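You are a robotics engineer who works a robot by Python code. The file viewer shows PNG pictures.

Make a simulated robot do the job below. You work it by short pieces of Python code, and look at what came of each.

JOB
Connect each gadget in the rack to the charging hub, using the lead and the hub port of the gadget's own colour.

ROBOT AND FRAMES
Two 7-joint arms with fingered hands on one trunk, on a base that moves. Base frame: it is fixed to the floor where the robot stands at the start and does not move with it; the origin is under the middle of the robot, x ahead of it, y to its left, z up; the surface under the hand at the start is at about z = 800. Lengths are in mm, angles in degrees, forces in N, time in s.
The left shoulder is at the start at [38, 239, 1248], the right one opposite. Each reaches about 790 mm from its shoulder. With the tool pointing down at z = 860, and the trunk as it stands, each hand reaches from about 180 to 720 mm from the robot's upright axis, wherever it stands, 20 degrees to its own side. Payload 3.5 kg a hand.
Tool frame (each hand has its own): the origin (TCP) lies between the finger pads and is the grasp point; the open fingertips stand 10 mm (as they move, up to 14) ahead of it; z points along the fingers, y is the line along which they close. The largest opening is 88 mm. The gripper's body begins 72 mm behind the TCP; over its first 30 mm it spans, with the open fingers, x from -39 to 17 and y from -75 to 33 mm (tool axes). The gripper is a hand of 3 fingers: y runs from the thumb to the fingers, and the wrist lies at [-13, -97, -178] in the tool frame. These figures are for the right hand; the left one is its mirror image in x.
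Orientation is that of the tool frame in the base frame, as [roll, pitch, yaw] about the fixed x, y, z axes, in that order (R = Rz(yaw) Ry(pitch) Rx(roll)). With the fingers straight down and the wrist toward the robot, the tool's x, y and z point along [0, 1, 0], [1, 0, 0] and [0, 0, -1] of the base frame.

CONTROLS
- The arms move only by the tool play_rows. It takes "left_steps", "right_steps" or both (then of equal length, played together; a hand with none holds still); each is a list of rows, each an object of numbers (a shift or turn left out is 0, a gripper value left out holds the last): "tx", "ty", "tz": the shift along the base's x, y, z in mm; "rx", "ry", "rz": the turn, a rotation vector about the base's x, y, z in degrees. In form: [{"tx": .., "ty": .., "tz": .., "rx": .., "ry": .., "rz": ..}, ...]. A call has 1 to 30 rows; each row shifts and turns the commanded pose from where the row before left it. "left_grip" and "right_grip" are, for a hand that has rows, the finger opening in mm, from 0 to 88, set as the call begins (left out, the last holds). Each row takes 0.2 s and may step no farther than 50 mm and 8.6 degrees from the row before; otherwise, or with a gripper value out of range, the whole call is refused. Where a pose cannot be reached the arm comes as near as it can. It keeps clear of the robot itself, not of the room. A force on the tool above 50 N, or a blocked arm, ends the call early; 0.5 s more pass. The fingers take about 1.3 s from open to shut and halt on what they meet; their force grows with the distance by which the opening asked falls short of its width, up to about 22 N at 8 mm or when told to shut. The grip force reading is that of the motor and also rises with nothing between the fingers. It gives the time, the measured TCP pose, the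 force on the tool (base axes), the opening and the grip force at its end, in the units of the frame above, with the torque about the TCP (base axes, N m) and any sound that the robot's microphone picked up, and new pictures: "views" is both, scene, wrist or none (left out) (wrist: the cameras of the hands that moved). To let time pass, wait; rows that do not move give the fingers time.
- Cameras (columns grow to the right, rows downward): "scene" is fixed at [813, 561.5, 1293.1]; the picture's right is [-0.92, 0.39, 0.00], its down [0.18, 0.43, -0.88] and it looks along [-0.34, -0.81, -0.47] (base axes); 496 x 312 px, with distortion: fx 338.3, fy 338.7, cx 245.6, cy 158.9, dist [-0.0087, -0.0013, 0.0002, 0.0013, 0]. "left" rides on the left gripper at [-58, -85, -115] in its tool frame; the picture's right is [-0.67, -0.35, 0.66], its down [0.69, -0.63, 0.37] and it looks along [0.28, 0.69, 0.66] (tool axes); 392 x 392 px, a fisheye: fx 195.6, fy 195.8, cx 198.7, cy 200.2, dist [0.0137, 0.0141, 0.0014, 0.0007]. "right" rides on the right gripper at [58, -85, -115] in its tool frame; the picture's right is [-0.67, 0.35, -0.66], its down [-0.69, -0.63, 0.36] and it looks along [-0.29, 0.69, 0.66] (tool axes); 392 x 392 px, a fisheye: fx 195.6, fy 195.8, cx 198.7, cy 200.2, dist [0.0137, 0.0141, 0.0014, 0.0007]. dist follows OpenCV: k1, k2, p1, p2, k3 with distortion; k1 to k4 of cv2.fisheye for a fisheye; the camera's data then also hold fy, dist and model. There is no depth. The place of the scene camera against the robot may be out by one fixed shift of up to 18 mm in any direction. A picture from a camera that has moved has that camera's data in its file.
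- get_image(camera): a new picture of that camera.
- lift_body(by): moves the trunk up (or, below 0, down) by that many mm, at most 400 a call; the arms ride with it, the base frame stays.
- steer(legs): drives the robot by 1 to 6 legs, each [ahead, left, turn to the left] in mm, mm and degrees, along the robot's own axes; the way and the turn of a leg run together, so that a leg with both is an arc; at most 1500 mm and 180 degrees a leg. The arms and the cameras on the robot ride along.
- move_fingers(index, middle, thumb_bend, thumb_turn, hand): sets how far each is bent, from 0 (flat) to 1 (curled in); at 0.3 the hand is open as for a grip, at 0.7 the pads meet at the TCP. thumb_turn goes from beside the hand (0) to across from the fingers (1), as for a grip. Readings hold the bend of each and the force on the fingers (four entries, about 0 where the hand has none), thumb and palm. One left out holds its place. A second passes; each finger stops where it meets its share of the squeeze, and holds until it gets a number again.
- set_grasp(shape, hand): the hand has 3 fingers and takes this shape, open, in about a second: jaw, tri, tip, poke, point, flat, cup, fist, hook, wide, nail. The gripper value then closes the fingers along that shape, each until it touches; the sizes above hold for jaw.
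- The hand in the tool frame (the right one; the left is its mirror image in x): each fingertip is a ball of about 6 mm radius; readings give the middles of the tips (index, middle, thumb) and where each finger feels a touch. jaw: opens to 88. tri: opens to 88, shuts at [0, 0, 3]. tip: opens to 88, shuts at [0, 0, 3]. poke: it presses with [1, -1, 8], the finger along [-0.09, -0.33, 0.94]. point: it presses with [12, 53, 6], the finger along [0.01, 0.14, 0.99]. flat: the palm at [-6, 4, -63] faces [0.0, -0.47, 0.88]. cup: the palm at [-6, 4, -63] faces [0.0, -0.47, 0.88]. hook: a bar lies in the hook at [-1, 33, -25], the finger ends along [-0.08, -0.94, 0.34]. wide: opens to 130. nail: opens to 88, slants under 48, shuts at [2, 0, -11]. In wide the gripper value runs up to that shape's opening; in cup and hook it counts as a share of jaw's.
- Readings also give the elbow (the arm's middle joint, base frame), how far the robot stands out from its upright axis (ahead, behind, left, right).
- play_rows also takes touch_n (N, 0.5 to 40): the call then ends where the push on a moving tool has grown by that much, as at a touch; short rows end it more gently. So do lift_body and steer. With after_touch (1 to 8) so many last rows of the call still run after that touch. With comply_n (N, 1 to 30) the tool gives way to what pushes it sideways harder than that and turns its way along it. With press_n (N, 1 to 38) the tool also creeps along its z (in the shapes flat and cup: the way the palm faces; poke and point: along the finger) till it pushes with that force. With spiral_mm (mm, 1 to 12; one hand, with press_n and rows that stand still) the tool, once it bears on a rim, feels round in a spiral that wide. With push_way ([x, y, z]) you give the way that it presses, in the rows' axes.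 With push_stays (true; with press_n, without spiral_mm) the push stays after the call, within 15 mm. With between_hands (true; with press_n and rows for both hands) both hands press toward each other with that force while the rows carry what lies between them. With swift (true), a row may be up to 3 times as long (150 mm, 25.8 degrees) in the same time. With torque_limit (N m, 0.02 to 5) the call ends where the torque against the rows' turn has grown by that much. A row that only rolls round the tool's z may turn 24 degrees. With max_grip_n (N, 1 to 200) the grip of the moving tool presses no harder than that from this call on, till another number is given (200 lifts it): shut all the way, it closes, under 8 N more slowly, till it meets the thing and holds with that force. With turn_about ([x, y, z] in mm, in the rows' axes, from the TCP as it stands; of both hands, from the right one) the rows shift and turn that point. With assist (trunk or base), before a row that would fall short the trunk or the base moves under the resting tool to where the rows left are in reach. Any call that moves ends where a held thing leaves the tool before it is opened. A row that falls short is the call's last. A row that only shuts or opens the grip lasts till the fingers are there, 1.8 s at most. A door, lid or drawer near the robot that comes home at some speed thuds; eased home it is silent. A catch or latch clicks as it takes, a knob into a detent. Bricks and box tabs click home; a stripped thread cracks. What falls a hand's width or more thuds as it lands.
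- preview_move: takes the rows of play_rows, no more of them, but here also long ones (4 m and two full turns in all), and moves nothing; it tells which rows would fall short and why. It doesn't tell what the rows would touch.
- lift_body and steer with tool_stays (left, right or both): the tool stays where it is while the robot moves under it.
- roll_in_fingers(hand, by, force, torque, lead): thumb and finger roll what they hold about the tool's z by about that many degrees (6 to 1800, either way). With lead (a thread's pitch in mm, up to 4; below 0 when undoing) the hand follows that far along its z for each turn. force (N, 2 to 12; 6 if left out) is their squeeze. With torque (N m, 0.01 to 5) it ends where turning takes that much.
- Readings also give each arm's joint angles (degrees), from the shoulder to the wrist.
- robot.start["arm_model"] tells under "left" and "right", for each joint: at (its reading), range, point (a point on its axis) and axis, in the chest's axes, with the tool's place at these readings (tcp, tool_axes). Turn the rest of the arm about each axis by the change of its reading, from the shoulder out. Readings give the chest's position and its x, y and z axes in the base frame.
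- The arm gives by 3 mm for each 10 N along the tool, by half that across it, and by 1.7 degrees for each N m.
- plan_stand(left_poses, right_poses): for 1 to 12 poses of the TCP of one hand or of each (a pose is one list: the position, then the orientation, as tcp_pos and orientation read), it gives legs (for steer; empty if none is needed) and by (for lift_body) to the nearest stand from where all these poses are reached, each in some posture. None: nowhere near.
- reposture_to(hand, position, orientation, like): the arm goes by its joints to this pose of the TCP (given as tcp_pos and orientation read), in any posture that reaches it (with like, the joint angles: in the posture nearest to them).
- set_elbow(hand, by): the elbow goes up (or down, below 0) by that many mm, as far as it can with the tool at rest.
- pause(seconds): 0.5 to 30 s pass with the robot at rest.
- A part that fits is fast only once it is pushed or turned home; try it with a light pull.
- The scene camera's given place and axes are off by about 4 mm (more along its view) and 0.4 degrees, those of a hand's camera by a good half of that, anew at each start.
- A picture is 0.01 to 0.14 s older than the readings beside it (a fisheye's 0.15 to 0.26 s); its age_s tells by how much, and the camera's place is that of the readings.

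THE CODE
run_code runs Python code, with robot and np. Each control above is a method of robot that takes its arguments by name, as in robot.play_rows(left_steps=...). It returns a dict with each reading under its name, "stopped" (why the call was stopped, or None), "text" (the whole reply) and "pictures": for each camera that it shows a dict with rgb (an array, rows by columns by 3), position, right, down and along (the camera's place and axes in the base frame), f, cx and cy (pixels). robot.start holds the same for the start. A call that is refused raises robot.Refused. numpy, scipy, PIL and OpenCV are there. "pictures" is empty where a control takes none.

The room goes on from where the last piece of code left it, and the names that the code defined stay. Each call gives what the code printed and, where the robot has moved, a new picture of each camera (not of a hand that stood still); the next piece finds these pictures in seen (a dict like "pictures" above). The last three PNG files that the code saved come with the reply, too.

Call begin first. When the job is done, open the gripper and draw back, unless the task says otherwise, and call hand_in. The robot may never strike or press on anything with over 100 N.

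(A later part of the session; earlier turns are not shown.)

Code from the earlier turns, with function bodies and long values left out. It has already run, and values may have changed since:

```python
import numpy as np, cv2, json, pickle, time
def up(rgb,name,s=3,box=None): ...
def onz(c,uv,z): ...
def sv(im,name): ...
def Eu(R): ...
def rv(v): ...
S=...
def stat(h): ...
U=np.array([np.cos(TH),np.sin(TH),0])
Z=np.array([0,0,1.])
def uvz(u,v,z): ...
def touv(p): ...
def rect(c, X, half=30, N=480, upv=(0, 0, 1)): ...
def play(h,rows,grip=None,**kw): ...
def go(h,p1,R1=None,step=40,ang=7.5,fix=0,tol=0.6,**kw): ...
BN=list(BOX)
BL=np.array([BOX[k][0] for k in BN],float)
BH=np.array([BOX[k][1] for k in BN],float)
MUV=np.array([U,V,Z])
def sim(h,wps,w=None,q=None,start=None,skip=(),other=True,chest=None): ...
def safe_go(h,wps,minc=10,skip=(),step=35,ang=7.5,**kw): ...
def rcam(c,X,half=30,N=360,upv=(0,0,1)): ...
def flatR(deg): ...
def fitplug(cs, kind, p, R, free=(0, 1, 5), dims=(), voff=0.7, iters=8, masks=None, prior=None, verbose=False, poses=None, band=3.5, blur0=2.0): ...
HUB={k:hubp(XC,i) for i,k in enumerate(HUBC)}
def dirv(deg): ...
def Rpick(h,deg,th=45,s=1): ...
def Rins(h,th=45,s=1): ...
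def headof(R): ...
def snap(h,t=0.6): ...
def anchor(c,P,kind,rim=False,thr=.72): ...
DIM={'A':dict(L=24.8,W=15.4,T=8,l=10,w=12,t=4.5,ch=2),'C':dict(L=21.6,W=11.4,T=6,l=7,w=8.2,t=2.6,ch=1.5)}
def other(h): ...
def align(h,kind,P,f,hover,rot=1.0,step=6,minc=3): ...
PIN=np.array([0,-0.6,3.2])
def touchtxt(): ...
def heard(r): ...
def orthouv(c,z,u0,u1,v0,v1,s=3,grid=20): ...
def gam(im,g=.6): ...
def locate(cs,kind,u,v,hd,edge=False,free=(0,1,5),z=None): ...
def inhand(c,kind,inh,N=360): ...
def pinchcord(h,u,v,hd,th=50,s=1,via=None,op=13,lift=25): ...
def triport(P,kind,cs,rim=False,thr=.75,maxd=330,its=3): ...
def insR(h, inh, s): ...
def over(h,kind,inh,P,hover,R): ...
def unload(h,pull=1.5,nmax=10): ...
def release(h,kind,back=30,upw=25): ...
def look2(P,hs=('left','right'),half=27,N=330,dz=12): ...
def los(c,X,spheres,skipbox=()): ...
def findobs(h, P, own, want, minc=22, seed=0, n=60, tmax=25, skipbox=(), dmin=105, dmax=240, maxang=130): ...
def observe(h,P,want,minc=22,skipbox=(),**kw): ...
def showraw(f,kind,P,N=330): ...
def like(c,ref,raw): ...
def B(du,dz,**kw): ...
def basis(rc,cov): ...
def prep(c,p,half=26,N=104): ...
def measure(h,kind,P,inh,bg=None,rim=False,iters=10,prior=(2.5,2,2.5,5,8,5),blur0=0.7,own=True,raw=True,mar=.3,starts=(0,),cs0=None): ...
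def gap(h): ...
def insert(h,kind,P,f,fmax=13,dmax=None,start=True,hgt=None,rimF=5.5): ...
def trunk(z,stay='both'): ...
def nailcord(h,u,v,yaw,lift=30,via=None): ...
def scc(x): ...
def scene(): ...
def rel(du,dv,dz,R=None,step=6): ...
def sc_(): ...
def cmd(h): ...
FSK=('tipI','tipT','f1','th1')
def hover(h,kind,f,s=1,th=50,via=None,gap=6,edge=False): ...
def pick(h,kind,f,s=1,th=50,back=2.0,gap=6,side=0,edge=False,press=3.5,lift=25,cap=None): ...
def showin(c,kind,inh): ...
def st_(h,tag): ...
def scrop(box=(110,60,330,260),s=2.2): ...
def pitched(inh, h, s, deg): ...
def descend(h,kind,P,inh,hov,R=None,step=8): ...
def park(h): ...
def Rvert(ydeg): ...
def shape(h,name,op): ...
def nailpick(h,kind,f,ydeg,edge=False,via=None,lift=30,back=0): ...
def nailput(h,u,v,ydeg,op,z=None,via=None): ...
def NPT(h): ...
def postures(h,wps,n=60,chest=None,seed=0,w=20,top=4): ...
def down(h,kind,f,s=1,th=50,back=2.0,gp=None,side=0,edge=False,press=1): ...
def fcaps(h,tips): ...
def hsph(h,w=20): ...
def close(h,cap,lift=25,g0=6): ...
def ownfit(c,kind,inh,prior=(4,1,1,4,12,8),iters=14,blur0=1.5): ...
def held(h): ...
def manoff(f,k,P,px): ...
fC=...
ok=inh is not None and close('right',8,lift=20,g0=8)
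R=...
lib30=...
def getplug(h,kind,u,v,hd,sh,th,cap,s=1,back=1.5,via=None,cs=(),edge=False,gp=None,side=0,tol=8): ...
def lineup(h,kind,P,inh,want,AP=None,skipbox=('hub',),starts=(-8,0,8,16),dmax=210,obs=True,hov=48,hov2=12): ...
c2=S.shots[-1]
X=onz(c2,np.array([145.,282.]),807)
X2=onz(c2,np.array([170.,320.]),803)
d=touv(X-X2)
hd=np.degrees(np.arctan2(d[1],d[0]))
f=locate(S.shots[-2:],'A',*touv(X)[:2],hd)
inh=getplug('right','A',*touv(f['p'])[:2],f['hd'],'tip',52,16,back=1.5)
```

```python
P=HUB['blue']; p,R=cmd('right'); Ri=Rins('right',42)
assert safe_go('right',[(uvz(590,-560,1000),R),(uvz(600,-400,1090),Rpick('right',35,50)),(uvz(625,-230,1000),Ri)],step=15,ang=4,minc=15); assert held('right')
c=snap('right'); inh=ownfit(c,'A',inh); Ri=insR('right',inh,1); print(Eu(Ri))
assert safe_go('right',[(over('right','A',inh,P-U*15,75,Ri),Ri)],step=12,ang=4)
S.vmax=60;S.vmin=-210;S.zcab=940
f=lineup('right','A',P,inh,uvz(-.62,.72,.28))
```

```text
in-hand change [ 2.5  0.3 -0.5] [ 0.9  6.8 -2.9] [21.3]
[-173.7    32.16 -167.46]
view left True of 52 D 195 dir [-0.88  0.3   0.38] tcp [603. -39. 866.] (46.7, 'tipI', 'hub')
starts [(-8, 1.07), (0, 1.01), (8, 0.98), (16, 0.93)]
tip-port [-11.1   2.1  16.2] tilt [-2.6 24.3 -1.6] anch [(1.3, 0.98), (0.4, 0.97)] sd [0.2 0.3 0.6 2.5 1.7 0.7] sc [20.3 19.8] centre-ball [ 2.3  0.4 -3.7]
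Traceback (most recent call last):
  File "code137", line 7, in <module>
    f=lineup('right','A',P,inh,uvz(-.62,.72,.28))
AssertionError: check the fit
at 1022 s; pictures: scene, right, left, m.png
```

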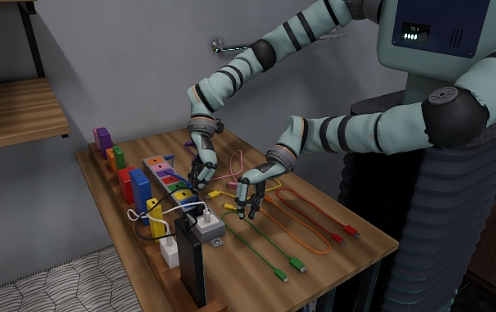

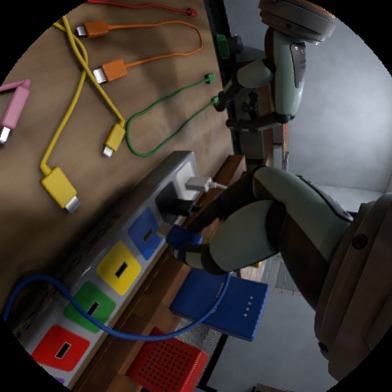

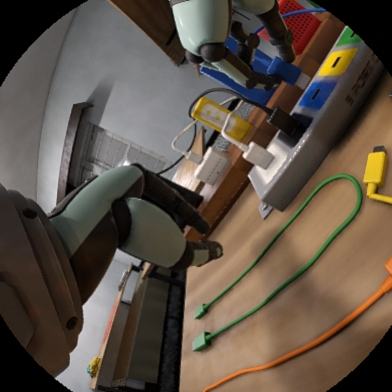

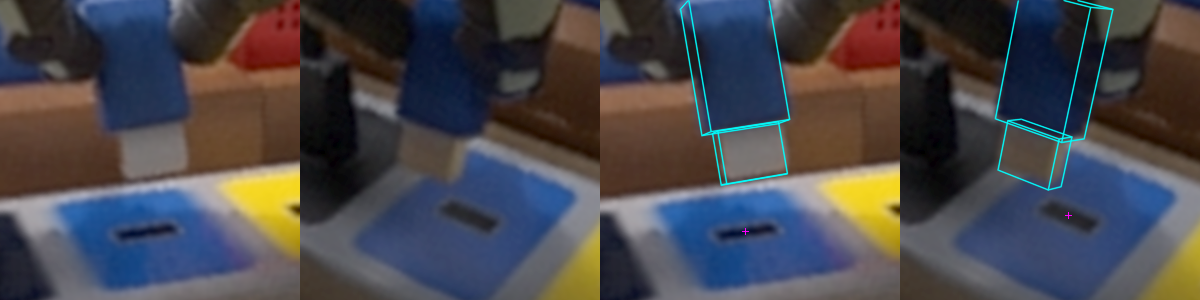

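```python
f=S.f; assert align('right','A',P,f,10); assert held('right')
f=measure('right','A',P,f['inh'],bg=S.bg); a=f['im2']
assert np.abs(f['tilt']).max()<10 and align('right','A',P,f,5.5)
f=measure('right','A',P,f['inh'],bg=S.bg,prior=(1.5,1.5,1.5,3,4,3)); sv(np.vstack([a,f['im2']]),'m.png'); stat('right')
```

```text
tip-port [ 0.1 -1.   9.6] tilt [-0.6  0.1  0.3] anch [(1.3, 0.98), (1.6, 0.8)] sd [0.3 0.2 0.5 2.3 1.4 0.7] sc [16.1 19.9] centre-ball [ 3.   1.1 -2.3]
tip-port [-0.7  0.9  5.6] tilt [-2.7  0.5 -2. ] anch [(1.3, 0.98), ('low', 0.69)] sd [0.4 0.4 0.8 2.1 1.8 0.9] sc [16.9 24.9] centre-ball [ 3.2  1.2 -1.8]
right p [674.9 -70.5 863.7] o [-176.7   56.6 -168. ] F [-0.4  0.6 -0.6] w 12.9 g 7.5 q [ 30  41 -42  83  76 -21 -89] el [ 329 -358 1046] stop None
at 1027 s; pictures: scene, right, m.png
```

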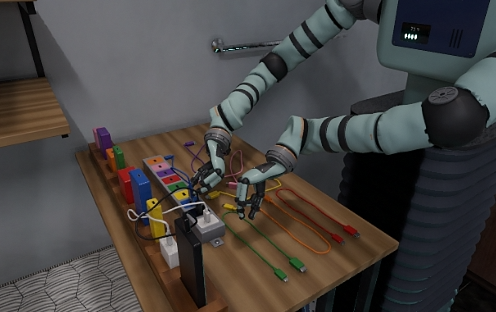

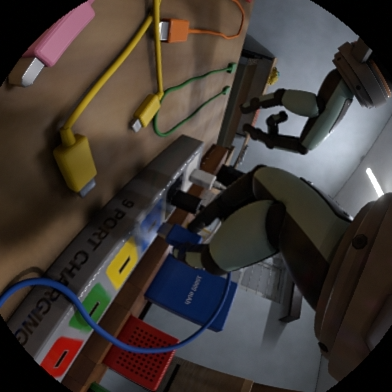

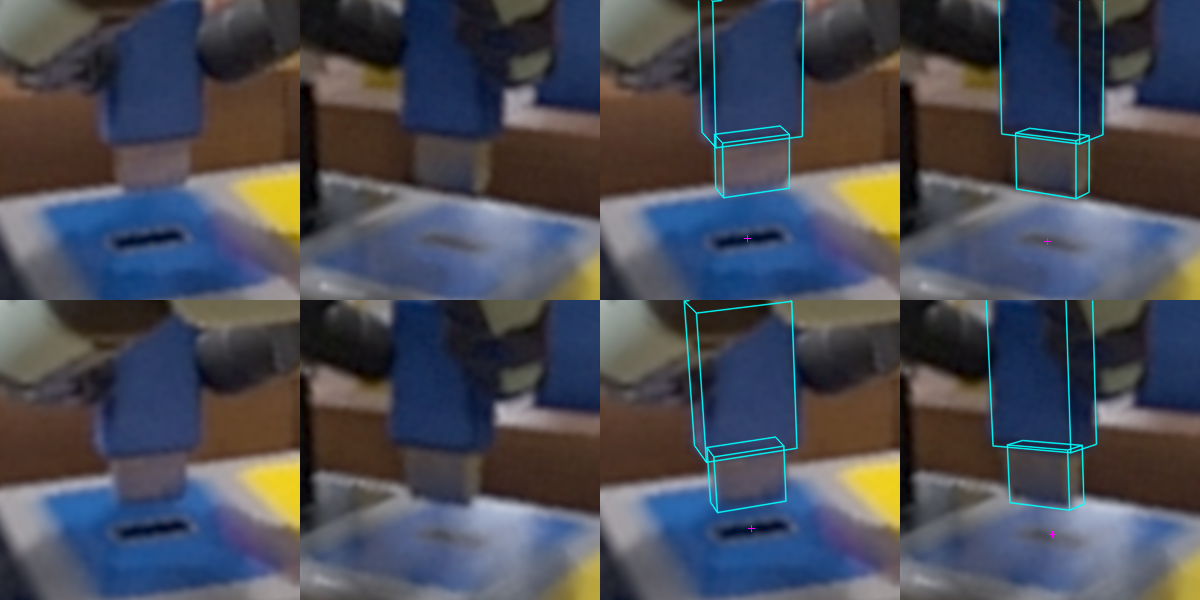

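```python
src=open('lib13.py').read().replace("def anchor(c,P,kind,rim=False,thr=.72)","def anchor(c,P,kind,rim=False,thr=.62)"); open('lib13.py','w').write(src); exec(src)
f['e']=np.array([-1.7,.8,5.6])
ok=insert('right','A',P,f,fmax=14); print(ok)
if ok:
    unload('right',pull=2); release('right','A'); a=look2(P)
    assert park('left'); p,R=cmd('right'); assert safe_go('right',[(p-U*30+Z*80,R),(uvz(580,-400,980),Rvert(10)),(uvz(600,-540,930),Rvert(-20))],minc=15); c1=snap('right')
    sv(np.hstack([a,cv2.resize(gam(orthouv(c1,804,440,660,-600,-340,2,20),.8),(390,330))]),'a.png')
else: sv(look2(P),'a.png')
```

```text
1.5:-0(-0,0)g7,w24 0.5:0(-1,1)g7,w24 -0.5:0(-1,0)g7,w24 -1.5:1(-1,-0)g7,w24 -2.5:2(-1,-1)g7,w24 -3.5:2(-0,1)g7,w25 -4.5:3(-1,0)g14,w23 -5.5:3(-1,-1)g15,w24 -6.5:0(0,-0)g1,w20 stopped in row 2 (right hand): the held thing left the tool; the commanded pose is now the measured one
False
at 1036 s; pictures: scene, right, a.png
```

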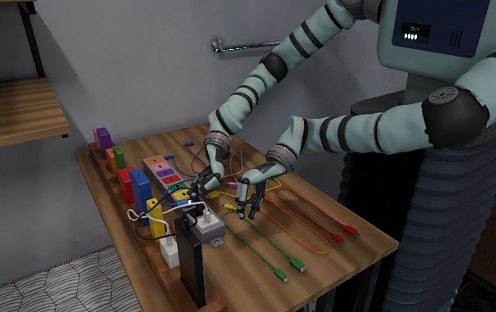

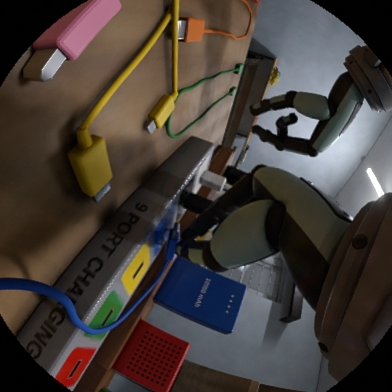

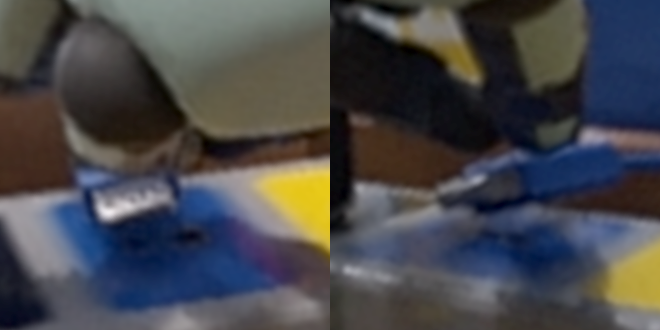

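```python
p,R=cmd('right'); go('right',p-U*12+Z*22,step=5); play('right',[{'tx':0}]*4,grip=26)
p,R=cmd('right'); assert safe_go('right',[(p-U*15+Z*40,Rins('right',50))],minc=10,step=10)
cl=snap('left'); cr=snap('right',0)
sv(np.hstack([gam(orthouv(c,837,630,740,-240,-120,4,20),.7) for c in(cl,cr)]+[gam(rect(c,P+U*12+Z*8,45,440),.7) for c in(cr,)]),'a.png')
```

```text
at 1043 s; pictures: scene, right, a.png
```

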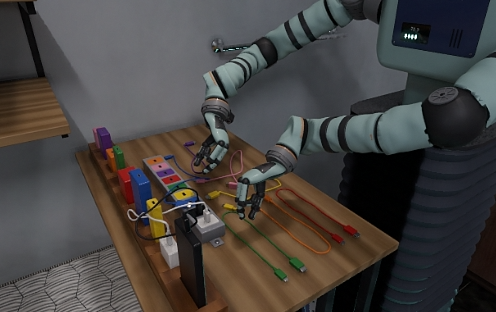

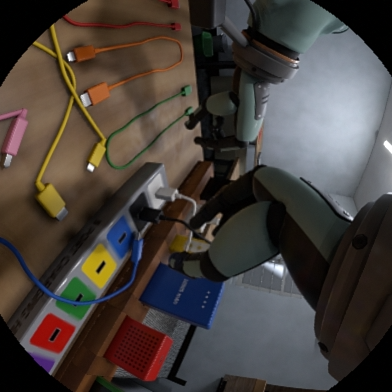

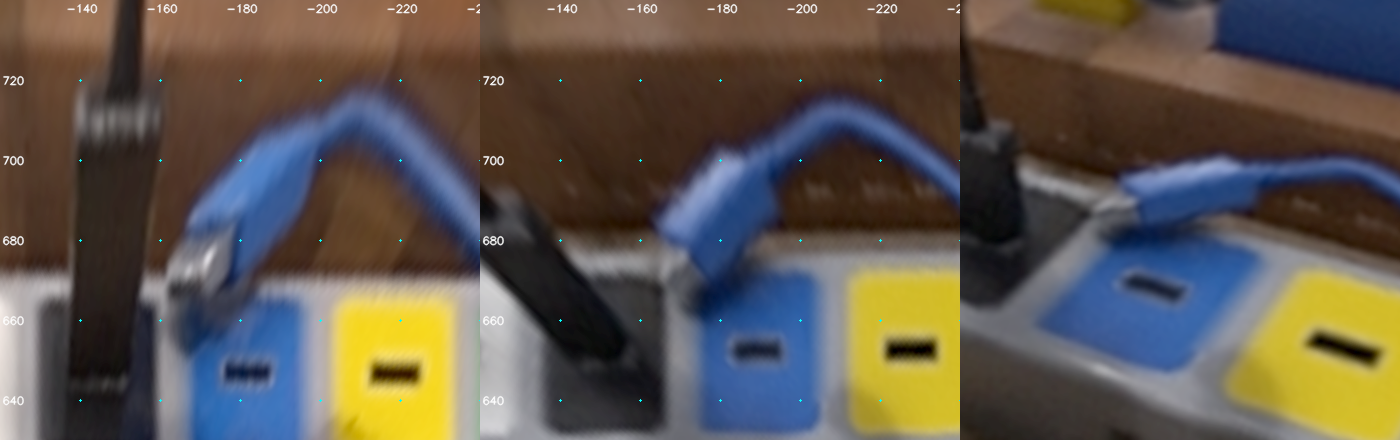

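```python
import os
import re
src={}
files=sorted([f for f in os.listdir('.') if f.startswith('lib')], key=lambda f:int(re.sub(r'\D','',f) or 1))
import ast
for f in files:
    t=open(f).read()
    try:
        tr=ast.parse(t)
    except Exception as e:
        print(f,e); continue
    for n in tr.body:
        if isinstance(n,ast.FunctionDef):
            src[n.name]=(f,ast.get_source_segment(t,n))
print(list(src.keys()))
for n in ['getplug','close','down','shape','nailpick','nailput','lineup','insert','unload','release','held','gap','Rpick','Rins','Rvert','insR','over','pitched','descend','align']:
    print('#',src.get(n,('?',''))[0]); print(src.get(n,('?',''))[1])
```

```text
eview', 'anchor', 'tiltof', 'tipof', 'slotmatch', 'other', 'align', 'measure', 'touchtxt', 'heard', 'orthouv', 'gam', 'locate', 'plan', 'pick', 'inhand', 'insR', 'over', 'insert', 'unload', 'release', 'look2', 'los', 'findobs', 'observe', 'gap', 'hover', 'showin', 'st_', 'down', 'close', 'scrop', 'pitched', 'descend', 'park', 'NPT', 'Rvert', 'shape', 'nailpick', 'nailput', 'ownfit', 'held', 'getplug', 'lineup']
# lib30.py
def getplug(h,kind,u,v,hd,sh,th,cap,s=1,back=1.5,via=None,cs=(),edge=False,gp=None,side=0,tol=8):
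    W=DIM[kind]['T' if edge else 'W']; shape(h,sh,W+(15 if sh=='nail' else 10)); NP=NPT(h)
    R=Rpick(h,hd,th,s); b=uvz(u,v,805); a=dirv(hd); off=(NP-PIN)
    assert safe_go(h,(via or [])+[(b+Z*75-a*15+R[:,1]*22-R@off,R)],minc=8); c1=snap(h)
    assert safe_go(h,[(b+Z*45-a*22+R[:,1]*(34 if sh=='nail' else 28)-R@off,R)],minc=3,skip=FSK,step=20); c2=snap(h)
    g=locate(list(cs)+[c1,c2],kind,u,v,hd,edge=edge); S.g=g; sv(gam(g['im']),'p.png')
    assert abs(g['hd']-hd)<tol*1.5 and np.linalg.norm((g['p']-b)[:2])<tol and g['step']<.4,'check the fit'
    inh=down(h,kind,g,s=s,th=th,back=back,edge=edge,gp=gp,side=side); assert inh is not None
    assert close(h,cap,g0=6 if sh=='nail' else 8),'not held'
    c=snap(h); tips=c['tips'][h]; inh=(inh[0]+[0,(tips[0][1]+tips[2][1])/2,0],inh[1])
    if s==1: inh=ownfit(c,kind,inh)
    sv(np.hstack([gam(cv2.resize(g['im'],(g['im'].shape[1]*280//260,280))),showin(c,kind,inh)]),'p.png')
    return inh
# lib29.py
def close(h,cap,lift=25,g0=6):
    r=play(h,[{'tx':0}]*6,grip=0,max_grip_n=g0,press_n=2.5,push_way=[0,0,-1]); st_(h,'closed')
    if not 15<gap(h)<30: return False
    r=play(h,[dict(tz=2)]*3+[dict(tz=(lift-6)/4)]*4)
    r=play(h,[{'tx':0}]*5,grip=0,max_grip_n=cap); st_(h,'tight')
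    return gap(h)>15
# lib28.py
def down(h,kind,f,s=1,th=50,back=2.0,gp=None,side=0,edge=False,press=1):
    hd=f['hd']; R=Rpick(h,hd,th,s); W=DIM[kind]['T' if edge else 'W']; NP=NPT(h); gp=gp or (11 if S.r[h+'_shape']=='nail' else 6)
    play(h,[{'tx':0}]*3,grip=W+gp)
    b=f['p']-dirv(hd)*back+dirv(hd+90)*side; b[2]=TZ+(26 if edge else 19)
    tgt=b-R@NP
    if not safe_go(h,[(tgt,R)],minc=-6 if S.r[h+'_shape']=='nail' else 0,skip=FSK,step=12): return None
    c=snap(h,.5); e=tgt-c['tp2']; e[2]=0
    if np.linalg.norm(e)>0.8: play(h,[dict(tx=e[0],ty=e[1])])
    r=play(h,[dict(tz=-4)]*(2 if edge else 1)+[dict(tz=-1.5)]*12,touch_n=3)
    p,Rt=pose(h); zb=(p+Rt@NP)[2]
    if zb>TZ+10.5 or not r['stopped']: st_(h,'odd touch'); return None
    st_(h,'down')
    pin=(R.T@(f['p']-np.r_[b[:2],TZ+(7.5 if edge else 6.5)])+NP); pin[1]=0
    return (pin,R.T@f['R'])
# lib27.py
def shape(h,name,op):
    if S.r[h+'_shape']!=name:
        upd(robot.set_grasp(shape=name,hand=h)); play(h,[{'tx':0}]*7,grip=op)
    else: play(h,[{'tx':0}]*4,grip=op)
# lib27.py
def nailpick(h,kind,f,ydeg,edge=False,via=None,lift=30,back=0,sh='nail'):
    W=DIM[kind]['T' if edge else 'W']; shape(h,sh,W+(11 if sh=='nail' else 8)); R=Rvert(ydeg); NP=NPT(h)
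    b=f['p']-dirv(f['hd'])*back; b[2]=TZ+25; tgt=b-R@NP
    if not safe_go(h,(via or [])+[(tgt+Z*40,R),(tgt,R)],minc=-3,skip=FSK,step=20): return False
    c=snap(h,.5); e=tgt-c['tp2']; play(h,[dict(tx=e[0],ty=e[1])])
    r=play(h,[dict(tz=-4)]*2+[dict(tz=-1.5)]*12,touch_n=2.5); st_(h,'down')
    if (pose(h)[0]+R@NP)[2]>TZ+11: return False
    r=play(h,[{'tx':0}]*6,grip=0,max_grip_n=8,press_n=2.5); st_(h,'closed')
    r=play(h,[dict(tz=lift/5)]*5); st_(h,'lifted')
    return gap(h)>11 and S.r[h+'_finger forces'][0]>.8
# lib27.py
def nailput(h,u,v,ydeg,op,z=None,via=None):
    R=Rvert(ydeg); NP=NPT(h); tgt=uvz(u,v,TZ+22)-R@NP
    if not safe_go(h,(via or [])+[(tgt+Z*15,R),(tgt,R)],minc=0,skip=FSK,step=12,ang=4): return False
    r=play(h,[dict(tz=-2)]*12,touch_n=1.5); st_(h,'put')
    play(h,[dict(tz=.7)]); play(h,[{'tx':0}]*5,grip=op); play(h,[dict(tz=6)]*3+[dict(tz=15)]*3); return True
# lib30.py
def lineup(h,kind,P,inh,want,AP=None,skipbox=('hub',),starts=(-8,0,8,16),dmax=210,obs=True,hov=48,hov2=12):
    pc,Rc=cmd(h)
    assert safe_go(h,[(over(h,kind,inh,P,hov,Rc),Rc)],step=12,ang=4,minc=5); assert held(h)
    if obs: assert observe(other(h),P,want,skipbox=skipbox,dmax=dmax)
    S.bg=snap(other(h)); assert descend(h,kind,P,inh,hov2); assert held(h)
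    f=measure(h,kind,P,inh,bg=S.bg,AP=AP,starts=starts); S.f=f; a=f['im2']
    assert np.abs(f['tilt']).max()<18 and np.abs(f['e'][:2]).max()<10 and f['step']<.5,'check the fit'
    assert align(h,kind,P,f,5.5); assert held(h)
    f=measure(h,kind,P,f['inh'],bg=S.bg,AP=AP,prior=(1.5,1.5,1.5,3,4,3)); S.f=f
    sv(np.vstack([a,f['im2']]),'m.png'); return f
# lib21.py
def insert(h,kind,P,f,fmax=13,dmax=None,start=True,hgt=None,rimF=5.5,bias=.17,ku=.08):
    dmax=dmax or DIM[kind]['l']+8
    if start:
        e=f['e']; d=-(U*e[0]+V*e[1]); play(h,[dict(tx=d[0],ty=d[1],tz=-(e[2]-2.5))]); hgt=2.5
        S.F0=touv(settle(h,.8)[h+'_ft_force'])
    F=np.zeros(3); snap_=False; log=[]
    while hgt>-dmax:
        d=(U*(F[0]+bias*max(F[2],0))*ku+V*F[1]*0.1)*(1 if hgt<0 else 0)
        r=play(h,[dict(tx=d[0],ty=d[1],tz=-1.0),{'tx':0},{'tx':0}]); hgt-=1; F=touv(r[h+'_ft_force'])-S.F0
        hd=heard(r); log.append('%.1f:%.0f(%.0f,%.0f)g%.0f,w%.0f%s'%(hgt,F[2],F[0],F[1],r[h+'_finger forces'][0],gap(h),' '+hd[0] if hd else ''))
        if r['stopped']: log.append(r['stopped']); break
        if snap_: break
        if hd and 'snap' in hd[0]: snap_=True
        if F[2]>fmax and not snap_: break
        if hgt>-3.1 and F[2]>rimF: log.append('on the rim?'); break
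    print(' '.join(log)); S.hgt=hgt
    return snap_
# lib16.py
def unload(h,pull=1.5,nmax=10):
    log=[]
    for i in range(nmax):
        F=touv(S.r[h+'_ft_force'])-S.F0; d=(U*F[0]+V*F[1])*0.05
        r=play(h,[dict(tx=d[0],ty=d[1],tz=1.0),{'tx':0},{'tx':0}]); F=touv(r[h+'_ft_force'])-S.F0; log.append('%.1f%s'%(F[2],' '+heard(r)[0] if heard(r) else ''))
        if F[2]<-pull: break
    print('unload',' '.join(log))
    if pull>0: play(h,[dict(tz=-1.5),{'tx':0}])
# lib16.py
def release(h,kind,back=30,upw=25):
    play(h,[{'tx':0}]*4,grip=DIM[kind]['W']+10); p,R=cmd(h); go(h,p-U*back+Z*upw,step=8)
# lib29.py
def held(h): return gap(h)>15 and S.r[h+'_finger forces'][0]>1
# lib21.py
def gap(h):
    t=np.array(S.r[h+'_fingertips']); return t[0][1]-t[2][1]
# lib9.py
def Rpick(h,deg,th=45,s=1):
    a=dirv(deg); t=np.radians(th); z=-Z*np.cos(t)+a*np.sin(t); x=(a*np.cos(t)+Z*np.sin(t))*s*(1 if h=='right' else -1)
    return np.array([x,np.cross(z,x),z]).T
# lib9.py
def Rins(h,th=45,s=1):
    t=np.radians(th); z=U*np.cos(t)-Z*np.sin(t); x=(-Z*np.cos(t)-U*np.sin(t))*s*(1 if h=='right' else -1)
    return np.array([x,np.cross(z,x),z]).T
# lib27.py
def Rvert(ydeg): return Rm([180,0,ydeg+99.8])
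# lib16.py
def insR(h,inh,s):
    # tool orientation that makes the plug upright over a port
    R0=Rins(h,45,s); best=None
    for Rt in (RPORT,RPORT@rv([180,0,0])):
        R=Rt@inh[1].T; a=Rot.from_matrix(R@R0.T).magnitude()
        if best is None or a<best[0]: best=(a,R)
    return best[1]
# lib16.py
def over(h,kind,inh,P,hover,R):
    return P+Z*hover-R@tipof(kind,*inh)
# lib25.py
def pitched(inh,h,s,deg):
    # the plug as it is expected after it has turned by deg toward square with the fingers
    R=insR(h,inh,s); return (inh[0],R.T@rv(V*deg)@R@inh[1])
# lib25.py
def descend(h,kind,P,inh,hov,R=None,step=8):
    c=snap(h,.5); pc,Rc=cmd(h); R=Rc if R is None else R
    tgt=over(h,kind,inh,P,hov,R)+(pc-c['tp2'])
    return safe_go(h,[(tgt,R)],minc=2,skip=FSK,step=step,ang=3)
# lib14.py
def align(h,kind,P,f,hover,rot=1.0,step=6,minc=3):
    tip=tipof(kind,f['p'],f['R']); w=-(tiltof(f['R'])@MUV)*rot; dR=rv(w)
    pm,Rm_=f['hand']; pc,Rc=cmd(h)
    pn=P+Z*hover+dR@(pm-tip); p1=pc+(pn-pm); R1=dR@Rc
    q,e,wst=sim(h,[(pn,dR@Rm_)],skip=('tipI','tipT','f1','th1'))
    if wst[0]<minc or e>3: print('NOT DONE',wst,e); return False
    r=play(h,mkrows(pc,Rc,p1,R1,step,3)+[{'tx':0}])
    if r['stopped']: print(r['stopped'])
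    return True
at 1043 s; pictures: none, as the robot has not moved
```

```python
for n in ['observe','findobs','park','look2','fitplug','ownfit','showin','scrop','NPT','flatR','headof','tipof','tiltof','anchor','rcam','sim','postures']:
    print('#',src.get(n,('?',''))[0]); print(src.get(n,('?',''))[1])
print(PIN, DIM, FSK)
cl=snap('left'); cr=snap('right',0); sc=scene()
P=uvz(682,-179,840)
ims=[gam(rcam(c,P,45,420)['rgb']) for c in (cl,cr)]
sv(np.hstack(ims),'a.png')
sv(up(sc['rgb'],3),'b.png')
sv(np.hstack([up(gam(cl['rgb']),2),up(gam(cr['rgb']),2)]),'c.png')
```

```text
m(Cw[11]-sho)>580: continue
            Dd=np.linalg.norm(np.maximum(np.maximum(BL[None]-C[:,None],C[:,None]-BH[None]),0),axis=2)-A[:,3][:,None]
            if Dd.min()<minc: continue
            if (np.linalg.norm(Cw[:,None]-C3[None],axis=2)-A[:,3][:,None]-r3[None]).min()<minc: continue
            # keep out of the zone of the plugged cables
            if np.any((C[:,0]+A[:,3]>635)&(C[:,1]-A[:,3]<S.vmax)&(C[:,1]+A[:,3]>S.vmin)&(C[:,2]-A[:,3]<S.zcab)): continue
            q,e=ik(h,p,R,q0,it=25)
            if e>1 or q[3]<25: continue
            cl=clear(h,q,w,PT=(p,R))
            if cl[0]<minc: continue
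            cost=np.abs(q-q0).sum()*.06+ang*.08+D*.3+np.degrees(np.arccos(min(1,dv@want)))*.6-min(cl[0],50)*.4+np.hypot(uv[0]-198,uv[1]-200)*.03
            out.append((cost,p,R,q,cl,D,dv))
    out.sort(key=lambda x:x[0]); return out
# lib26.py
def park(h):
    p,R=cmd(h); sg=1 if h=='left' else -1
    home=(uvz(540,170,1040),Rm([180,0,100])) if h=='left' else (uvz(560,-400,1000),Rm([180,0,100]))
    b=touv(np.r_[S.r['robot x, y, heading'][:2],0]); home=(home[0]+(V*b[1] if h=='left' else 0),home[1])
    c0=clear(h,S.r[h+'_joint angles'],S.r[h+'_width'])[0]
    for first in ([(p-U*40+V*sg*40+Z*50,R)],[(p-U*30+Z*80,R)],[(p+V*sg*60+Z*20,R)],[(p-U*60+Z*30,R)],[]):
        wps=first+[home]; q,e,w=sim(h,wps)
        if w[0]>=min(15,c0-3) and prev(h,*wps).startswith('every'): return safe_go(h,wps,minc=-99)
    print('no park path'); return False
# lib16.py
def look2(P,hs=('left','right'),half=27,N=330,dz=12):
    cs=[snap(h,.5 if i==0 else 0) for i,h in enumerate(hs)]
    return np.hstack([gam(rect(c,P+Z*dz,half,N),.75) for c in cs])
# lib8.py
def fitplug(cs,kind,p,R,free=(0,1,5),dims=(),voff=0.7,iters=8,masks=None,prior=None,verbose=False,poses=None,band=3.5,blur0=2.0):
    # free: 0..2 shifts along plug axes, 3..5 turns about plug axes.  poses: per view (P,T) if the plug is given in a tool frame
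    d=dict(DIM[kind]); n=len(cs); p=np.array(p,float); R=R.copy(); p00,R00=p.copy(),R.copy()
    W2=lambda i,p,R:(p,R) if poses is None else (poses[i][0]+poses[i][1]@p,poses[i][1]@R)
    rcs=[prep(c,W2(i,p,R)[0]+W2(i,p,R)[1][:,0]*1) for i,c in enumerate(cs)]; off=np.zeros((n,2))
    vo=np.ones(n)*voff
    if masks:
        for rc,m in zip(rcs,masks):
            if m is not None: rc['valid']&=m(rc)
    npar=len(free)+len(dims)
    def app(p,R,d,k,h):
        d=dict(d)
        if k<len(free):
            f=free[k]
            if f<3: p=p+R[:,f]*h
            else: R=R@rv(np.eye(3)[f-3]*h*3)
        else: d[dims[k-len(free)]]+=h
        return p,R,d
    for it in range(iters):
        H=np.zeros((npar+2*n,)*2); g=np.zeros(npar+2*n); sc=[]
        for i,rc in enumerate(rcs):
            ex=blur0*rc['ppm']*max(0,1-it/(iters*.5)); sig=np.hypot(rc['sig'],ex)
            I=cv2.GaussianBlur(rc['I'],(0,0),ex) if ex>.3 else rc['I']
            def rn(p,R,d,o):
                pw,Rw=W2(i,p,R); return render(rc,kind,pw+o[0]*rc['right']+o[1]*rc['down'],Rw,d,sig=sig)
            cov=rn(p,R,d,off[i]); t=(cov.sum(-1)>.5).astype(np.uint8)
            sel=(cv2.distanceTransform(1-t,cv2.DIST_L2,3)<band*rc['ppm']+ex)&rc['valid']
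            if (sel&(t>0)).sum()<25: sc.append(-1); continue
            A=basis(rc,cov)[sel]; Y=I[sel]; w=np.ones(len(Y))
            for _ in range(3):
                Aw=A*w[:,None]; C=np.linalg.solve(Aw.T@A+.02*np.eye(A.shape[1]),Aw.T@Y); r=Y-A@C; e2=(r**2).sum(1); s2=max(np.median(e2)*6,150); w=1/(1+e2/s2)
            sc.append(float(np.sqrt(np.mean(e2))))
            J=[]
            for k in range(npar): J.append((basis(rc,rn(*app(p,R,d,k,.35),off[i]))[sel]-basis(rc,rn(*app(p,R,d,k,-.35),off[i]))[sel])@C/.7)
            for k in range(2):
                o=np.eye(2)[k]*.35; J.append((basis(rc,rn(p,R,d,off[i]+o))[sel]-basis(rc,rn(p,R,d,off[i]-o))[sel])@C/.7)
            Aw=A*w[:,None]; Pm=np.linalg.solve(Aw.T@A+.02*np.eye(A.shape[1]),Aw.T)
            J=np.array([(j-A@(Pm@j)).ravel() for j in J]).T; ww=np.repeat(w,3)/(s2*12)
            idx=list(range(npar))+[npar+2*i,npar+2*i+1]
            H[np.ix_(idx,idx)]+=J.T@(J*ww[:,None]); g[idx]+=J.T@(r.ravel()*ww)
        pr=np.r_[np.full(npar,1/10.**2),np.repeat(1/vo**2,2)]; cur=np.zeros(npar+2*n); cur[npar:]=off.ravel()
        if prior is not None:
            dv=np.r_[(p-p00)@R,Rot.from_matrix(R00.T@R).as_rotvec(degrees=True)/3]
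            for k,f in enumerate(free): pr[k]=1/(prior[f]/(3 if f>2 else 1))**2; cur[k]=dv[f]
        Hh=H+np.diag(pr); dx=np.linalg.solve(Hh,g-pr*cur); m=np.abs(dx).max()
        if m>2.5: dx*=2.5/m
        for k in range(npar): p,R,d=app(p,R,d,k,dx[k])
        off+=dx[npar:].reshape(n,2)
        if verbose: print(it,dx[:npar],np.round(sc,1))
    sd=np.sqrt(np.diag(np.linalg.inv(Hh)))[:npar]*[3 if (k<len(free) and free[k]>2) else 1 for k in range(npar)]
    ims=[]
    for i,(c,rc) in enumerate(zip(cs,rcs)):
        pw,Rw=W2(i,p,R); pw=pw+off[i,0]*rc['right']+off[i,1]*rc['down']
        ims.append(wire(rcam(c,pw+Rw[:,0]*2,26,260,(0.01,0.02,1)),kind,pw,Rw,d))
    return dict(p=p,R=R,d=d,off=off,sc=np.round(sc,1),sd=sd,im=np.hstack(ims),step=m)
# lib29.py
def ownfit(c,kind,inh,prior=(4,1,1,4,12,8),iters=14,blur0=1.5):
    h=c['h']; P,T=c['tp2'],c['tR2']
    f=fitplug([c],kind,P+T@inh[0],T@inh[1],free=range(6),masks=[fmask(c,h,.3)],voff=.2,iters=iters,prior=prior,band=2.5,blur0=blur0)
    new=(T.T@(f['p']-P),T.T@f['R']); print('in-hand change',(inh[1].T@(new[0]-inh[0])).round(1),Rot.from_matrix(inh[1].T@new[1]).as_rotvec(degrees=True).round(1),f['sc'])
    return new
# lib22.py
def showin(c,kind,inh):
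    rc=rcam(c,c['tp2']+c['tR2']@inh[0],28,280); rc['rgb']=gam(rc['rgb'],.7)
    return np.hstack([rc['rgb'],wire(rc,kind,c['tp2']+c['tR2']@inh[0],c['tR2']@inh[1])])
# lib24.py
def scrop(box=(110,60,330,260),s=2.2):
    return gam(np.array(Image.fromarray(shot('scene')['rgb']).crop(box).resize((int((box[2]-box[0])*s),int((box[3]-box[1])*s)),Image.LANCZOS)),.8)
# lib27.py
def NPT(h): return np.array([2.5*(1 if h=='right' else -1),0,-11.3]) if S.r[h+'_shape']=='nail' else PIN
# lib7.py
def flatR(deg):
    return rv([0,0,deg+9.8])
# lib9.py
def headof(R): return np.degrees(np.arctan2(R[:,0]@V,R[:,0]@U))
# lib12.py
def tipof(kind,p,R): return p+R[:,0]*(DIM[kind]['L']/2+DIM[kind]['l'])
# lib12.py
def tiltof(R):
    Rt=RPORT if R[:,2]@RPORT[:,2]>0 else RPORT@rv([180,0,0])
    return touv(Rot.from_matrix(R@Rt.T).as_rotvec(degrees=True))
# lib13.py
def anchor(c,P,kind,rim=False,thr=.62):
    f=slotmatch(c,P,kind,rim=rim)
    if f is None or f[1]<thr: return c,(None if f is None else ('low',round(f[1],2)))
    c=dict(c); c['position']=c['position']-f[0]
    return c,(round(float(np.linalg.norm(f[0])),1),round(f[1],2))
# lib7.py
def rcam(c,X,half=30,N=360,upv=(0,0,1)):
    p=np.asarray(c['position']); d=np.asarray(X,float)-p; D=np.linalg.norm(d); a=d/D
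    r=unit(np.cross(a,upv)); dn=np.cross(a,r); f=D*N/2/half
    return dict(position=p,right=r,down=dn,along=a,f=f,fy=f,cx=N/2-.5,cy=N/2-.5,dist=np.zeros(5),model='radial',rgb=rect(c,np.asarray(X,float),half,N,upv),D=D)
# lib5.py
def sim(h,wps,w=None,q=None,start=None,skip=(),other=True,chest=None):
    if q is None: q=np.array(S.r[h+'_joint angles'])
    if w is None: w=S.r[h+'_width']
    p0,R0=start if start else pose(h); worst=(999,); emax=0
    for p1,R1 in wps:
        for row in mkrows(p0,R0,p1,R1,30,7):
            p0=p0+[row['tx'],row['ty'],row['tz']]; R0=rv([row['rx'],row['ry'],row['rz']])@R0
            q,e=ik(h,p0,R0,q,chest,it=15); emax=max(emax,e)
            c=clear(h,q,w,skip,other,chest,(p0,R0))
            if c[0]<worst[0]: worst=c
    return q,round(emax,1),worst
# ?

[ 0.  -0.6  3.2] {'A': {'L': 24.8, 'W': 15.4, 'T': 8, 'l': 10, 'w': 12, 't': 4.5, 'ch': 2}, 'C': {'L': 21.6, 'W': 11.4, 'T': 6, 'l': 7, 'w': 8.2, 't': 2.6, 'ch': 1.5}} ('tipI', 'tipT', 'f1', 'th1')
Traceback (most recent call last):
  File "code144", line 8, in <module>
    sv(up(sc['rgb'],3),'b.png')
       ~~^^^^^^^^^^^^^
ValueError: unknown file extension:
at 1043 s; pictures: scene, a.png
```

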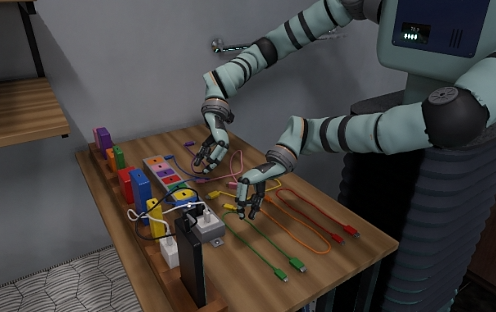

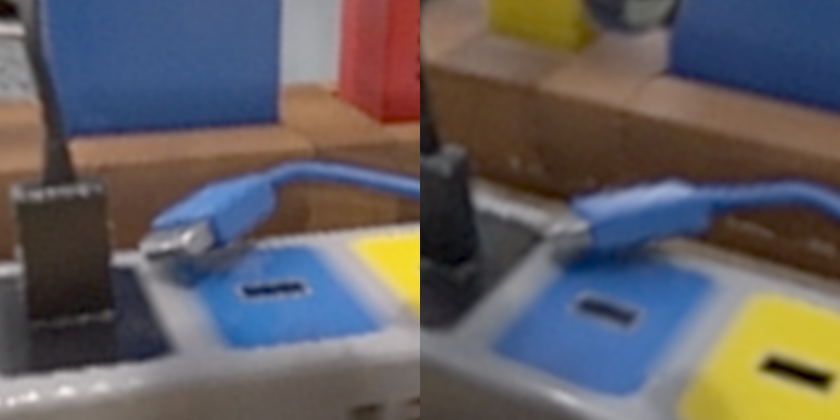

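```python
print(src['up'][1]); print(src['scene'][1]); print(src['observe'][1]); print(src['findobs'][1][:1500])
sv(np.hstack([cv2.resize(gam(cl['rgb']),None,fx=2,fy=2,interpolation=cv2.INTER_CUBIC),cv2.resize(gam(cr['rgb']),None,fx=2,fy=2,interpolation=cv2.INTER_CUBIC)]),'c.png')
sv(scrop((80,100,400,312),4),'b.png')
```

```text
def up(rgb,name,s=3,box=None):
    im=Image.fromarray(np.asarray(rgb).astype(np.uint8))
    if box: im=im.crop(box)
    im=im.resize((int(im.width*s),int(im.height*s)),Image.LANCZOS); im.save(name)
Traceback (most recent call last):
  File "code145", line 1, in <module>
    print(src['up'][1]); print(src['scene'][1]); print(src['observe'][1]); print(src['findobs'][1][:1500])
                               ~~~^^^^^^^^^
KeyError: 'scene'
at 1043 s; pictures: none, as the robot has not moved
```

```python
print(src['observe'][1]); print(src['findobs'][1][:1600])
sv(np.hstack([cv2.resize(gam(cl['rgb']),None,fx=2,fy=2,interpolation=cv2.INTER_CUBIC),cv2.resize(gam(cr['rgb']),None,fx=2,fy=2,interpolation=cv2.INTER_CUBIC)]),'c.png')
sv(scrop((80,100,400,312),4),'b.png')
```

```text
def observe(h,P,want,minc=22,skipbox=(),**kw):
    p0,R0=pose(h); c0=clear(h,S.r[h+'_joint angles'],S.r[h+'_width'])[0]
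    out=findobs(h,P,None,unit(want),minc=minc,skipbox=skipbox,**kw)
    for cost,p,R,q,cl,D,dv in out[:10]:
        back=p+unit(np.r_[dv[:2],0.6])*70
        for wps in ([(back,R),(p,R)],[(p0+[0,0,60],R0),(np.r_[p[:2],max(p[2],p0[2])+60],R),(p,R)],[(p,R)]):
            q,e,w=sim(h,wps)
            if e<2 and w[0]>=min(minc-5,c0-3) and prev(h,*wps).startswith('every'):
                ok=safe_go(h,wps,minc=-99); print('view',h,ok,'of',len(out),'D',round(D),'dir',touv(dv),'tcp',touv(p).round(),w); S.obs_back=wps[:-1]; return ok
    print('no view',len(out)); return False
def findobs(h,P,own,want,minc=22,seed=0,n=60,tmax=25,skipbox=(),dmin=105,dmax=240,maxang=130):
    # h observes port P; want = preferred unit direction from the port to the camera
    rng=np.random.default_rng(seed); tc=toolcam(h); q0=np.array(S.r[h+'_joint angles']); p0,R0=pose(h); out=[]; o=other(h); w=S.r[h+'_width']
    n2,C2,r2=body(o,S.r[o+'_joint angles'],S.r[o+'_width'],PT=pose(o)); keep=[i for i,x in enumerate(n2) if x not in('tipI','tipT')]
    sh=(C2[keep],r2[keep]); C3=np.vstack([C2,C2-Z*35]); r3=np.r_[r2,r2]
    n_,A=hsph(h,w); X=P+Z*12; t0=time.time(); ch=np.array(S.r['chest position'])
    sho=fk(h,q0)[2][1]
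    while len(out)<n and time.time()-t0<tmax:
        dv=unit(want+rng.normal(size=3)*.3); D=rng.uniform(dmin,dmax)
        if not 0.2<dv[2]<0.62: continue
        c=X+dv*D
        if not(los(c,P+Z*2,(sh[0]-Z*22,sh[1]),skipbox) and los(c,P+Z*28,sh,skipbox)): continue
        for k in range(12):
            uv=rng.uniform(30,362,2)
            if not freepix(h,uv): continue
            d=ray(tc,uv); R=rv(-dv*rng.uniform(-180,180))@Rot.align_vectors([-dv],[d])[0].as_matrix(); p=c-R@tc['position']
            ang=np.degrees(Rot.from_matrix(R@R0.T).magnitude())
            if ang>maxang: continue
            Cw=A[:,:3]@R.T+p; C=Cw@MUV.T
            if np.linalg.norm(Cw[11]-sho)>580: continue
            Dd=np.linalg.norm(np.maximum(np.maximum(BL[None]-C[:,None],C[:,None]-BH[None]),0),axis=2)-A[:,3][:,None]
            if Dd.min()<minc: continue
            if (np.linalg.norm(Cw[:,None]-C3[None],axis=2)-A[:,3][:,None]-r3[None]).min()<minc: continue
at 1043 s; pictures: c.png, b.png
```

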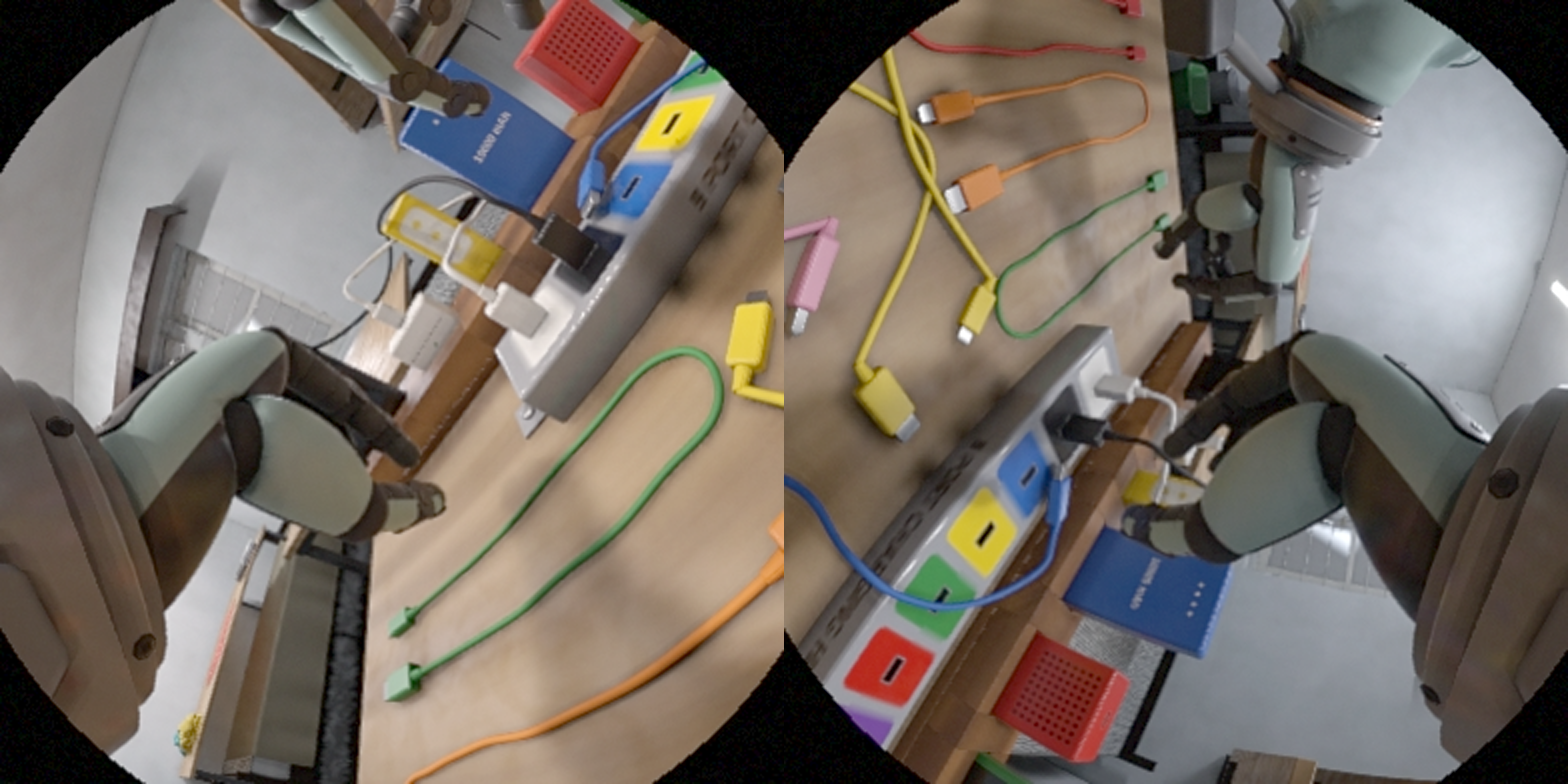

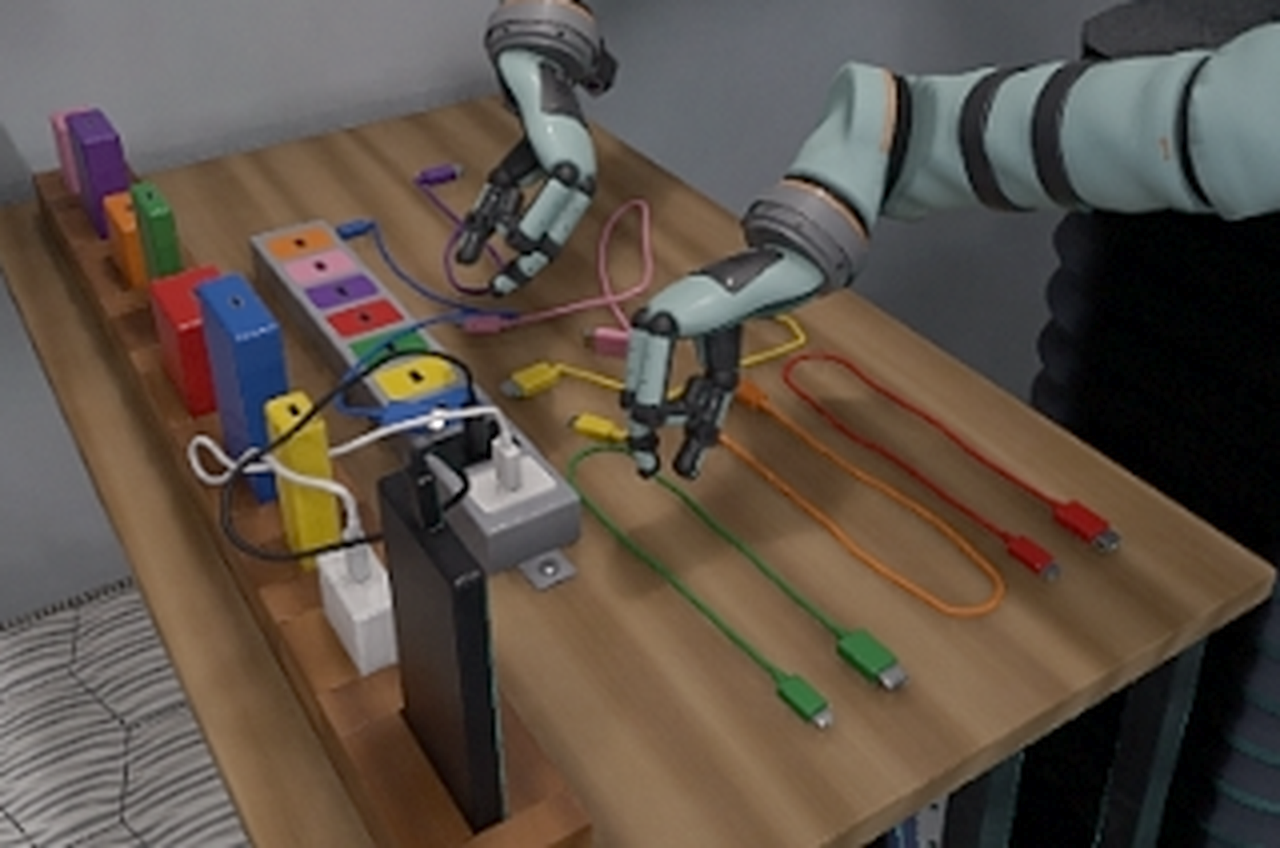

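```python
cs=[]
for c in (cl,cr):
    a,i=anchor(c,HUB['blue'],'A'); print(i); cs.append(a)
for hd0 in (135,150):
  for roll in (0,):
    f=fitplug(cs,'A',uvz(684,-180,839),flatR(hd0)@rv([roll,0,0]),free=range(6),iters=20,prior=[8,8,8,30,30,30],voff=.4)
    print(touv(f['p']).round(1),headof(f['R']).round(1),(MUV@f['R']).round(2),f['sc'],f['step'])
sv(gam(f['im']),'a.png')
for h in ('left','right'): stat(h)
```

```text
(1.1, 0.95)
(1.0, 0.96)
[ 684.2 -179.9  838.5] 135.7 [[-0.72 -0.67  0.21]
 [ 0.7  -0.66  0.27]
 [-0.04  0.34  0.94]] [32.  25.4] 0.3004369108911454
[ 684.4 -179.9  838.3] 135.8 [[-0.72 -0.67  0.21]
 [ 0.7  -0.67  0.27]
 [-0.04  0.34  0.94]] [31.9 25.4] 0.15046953941514635
left p [599.   63.3 864.8] o [155.5 -13.7 107. ] F [ 0.2  0.6 -0.8] w 9.1 g 0.1 q [  64    4  -88   68   34 -103  127] el [ 336  245 1097] stop None
right p [649.2 -76.8 915. ] o [-179.6   40.1 -170.1] F [0.  0.2 0.6] w 23.8 g 0.1 q [ 35  49 -41  93  84 -43 -62] el [ 351 -384 1088] stop None
at 1043 s; pictures: a.png
```

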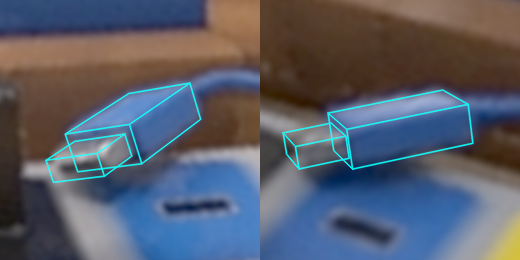

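```python
fb=f
print(list(zip(BN,BL.round().tolist(),BH.round().tolist())))
def Rplug(h,Rp,th,s=1):
    a=Rp[:,0]; n=Rp[:,2]; t=np.radians(th); z=-n*np.cos(t)+a*np.sin(t); x=(a*np.cos(t)+n*np.sin(t))*s*(1 if h=='right' else -1)
    return np.array([x,np.cross(z,x),z]).T
for th in (35,20,0):
  for ro in (0,-10,-20):
    Rp=fb['R']@rv([ro,0,0]); R=Rplug('right',Rp,th); tgt=fb['p']-Rp[:,0]*1.5-R@PIN
    print(th,ro,round(Rp[2,1],2),end=' ')
    q,e,w=sim('right',[(tgt+Z*70,R),(tgt,R)],skip=FSK); print(np.round(q),e,w)
```

```text
[('table', [330.0, -675.0, 760.0], [835.0, 137.0, 803.0]), ('hub', [633.0, -452.0, 800.0], [687.0, -75.0, 834.0]), ('rack', [725.0, -640.0, 800.0], [805.0, 125.0, 833.0]), ('wall', [-900.0, -900.0, 0.0], [2000.0, -688.0, 2500.0]), ('bar', [-500.0, -690.0, 1060.0], [345.0, -612.0, 1105.0]), ('shelf', [880.0, -690.0, 900.0], [1400.0, 0.0, 1600.0]), ('blackG', [757.0, 8.0, 830.0], [773.0, 82.0, 960.0]), ('whiteG', [751.0, -65.0, 830.0], [779.0, -13.0, 871.0]), ('yellowG', [754.0, -123.0, 830.0], [776.0, -91.0, 918.0]), ('blueG', [752.0, -217.0, 830.0], [778.0, -149.0, 938.0]), ('redG', [742.0, -306.0, 830.0], [788.0, -244.0, 898.0]), ('greenG', [756.0, -381.0, 830.0], [774.0, -333.0, 923.0]), ('orangeG', [750.0, -464.0, 830.0], [780.0, -408.0, 885.0]), ('purpleG', [752.0, -550.0, 830.0], [778.0, -492.0, 912.0]), ('pinkG', [752.0, -610.0, 830.0], [778.0, -576.0, 894.0])]
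35 0 0.34 [ 63.  23. -50.  21. 122. -85.  -9.] 62.7 (-14.0, 'palm', 'blueG')
35 -10 0.17 [ 65.  20. -59.   9. 141. -80. -27.] 50.3 (-5.8, 'palm', 'blueG')
35 -20 -0.01 [ 59.  25. -51.  21. 140. -77. -32.] 48.1 (-0.7, 'palm', 'redG')
20 0 0.34 [ 64.  21. -52.  22. 109. -77. -13.] 33.9 (-2.9, 'palm', 'blueG')
20 -10 0.17 [ 62.  22. -49.  21. 116. -71. -25.] 21.3 (6.8, 'palm', 'blueG')
20 -20 -0.01 [ 65.  18. -40.   6. 123. -71. -45.] 11.4 (16.4, 'f3', 'blueG')
0 0 0.34 [ 64.  19. -49.  26.  86. -69. -14.] 0.3 (16.5, 'palm', 'blueG')
0 -10 0.17 [ 56.  26. -47.  44.  85. -62. -13.] 0.0 (24.4, 'f2', 'rack')
0 -20 -0.01 [ 50.  30. -43.  53.  85. -53. -19.] 0.5 (31.7, 'f2', 'rack')
at 1043 s; pictures: none, as the robot has not moved
```

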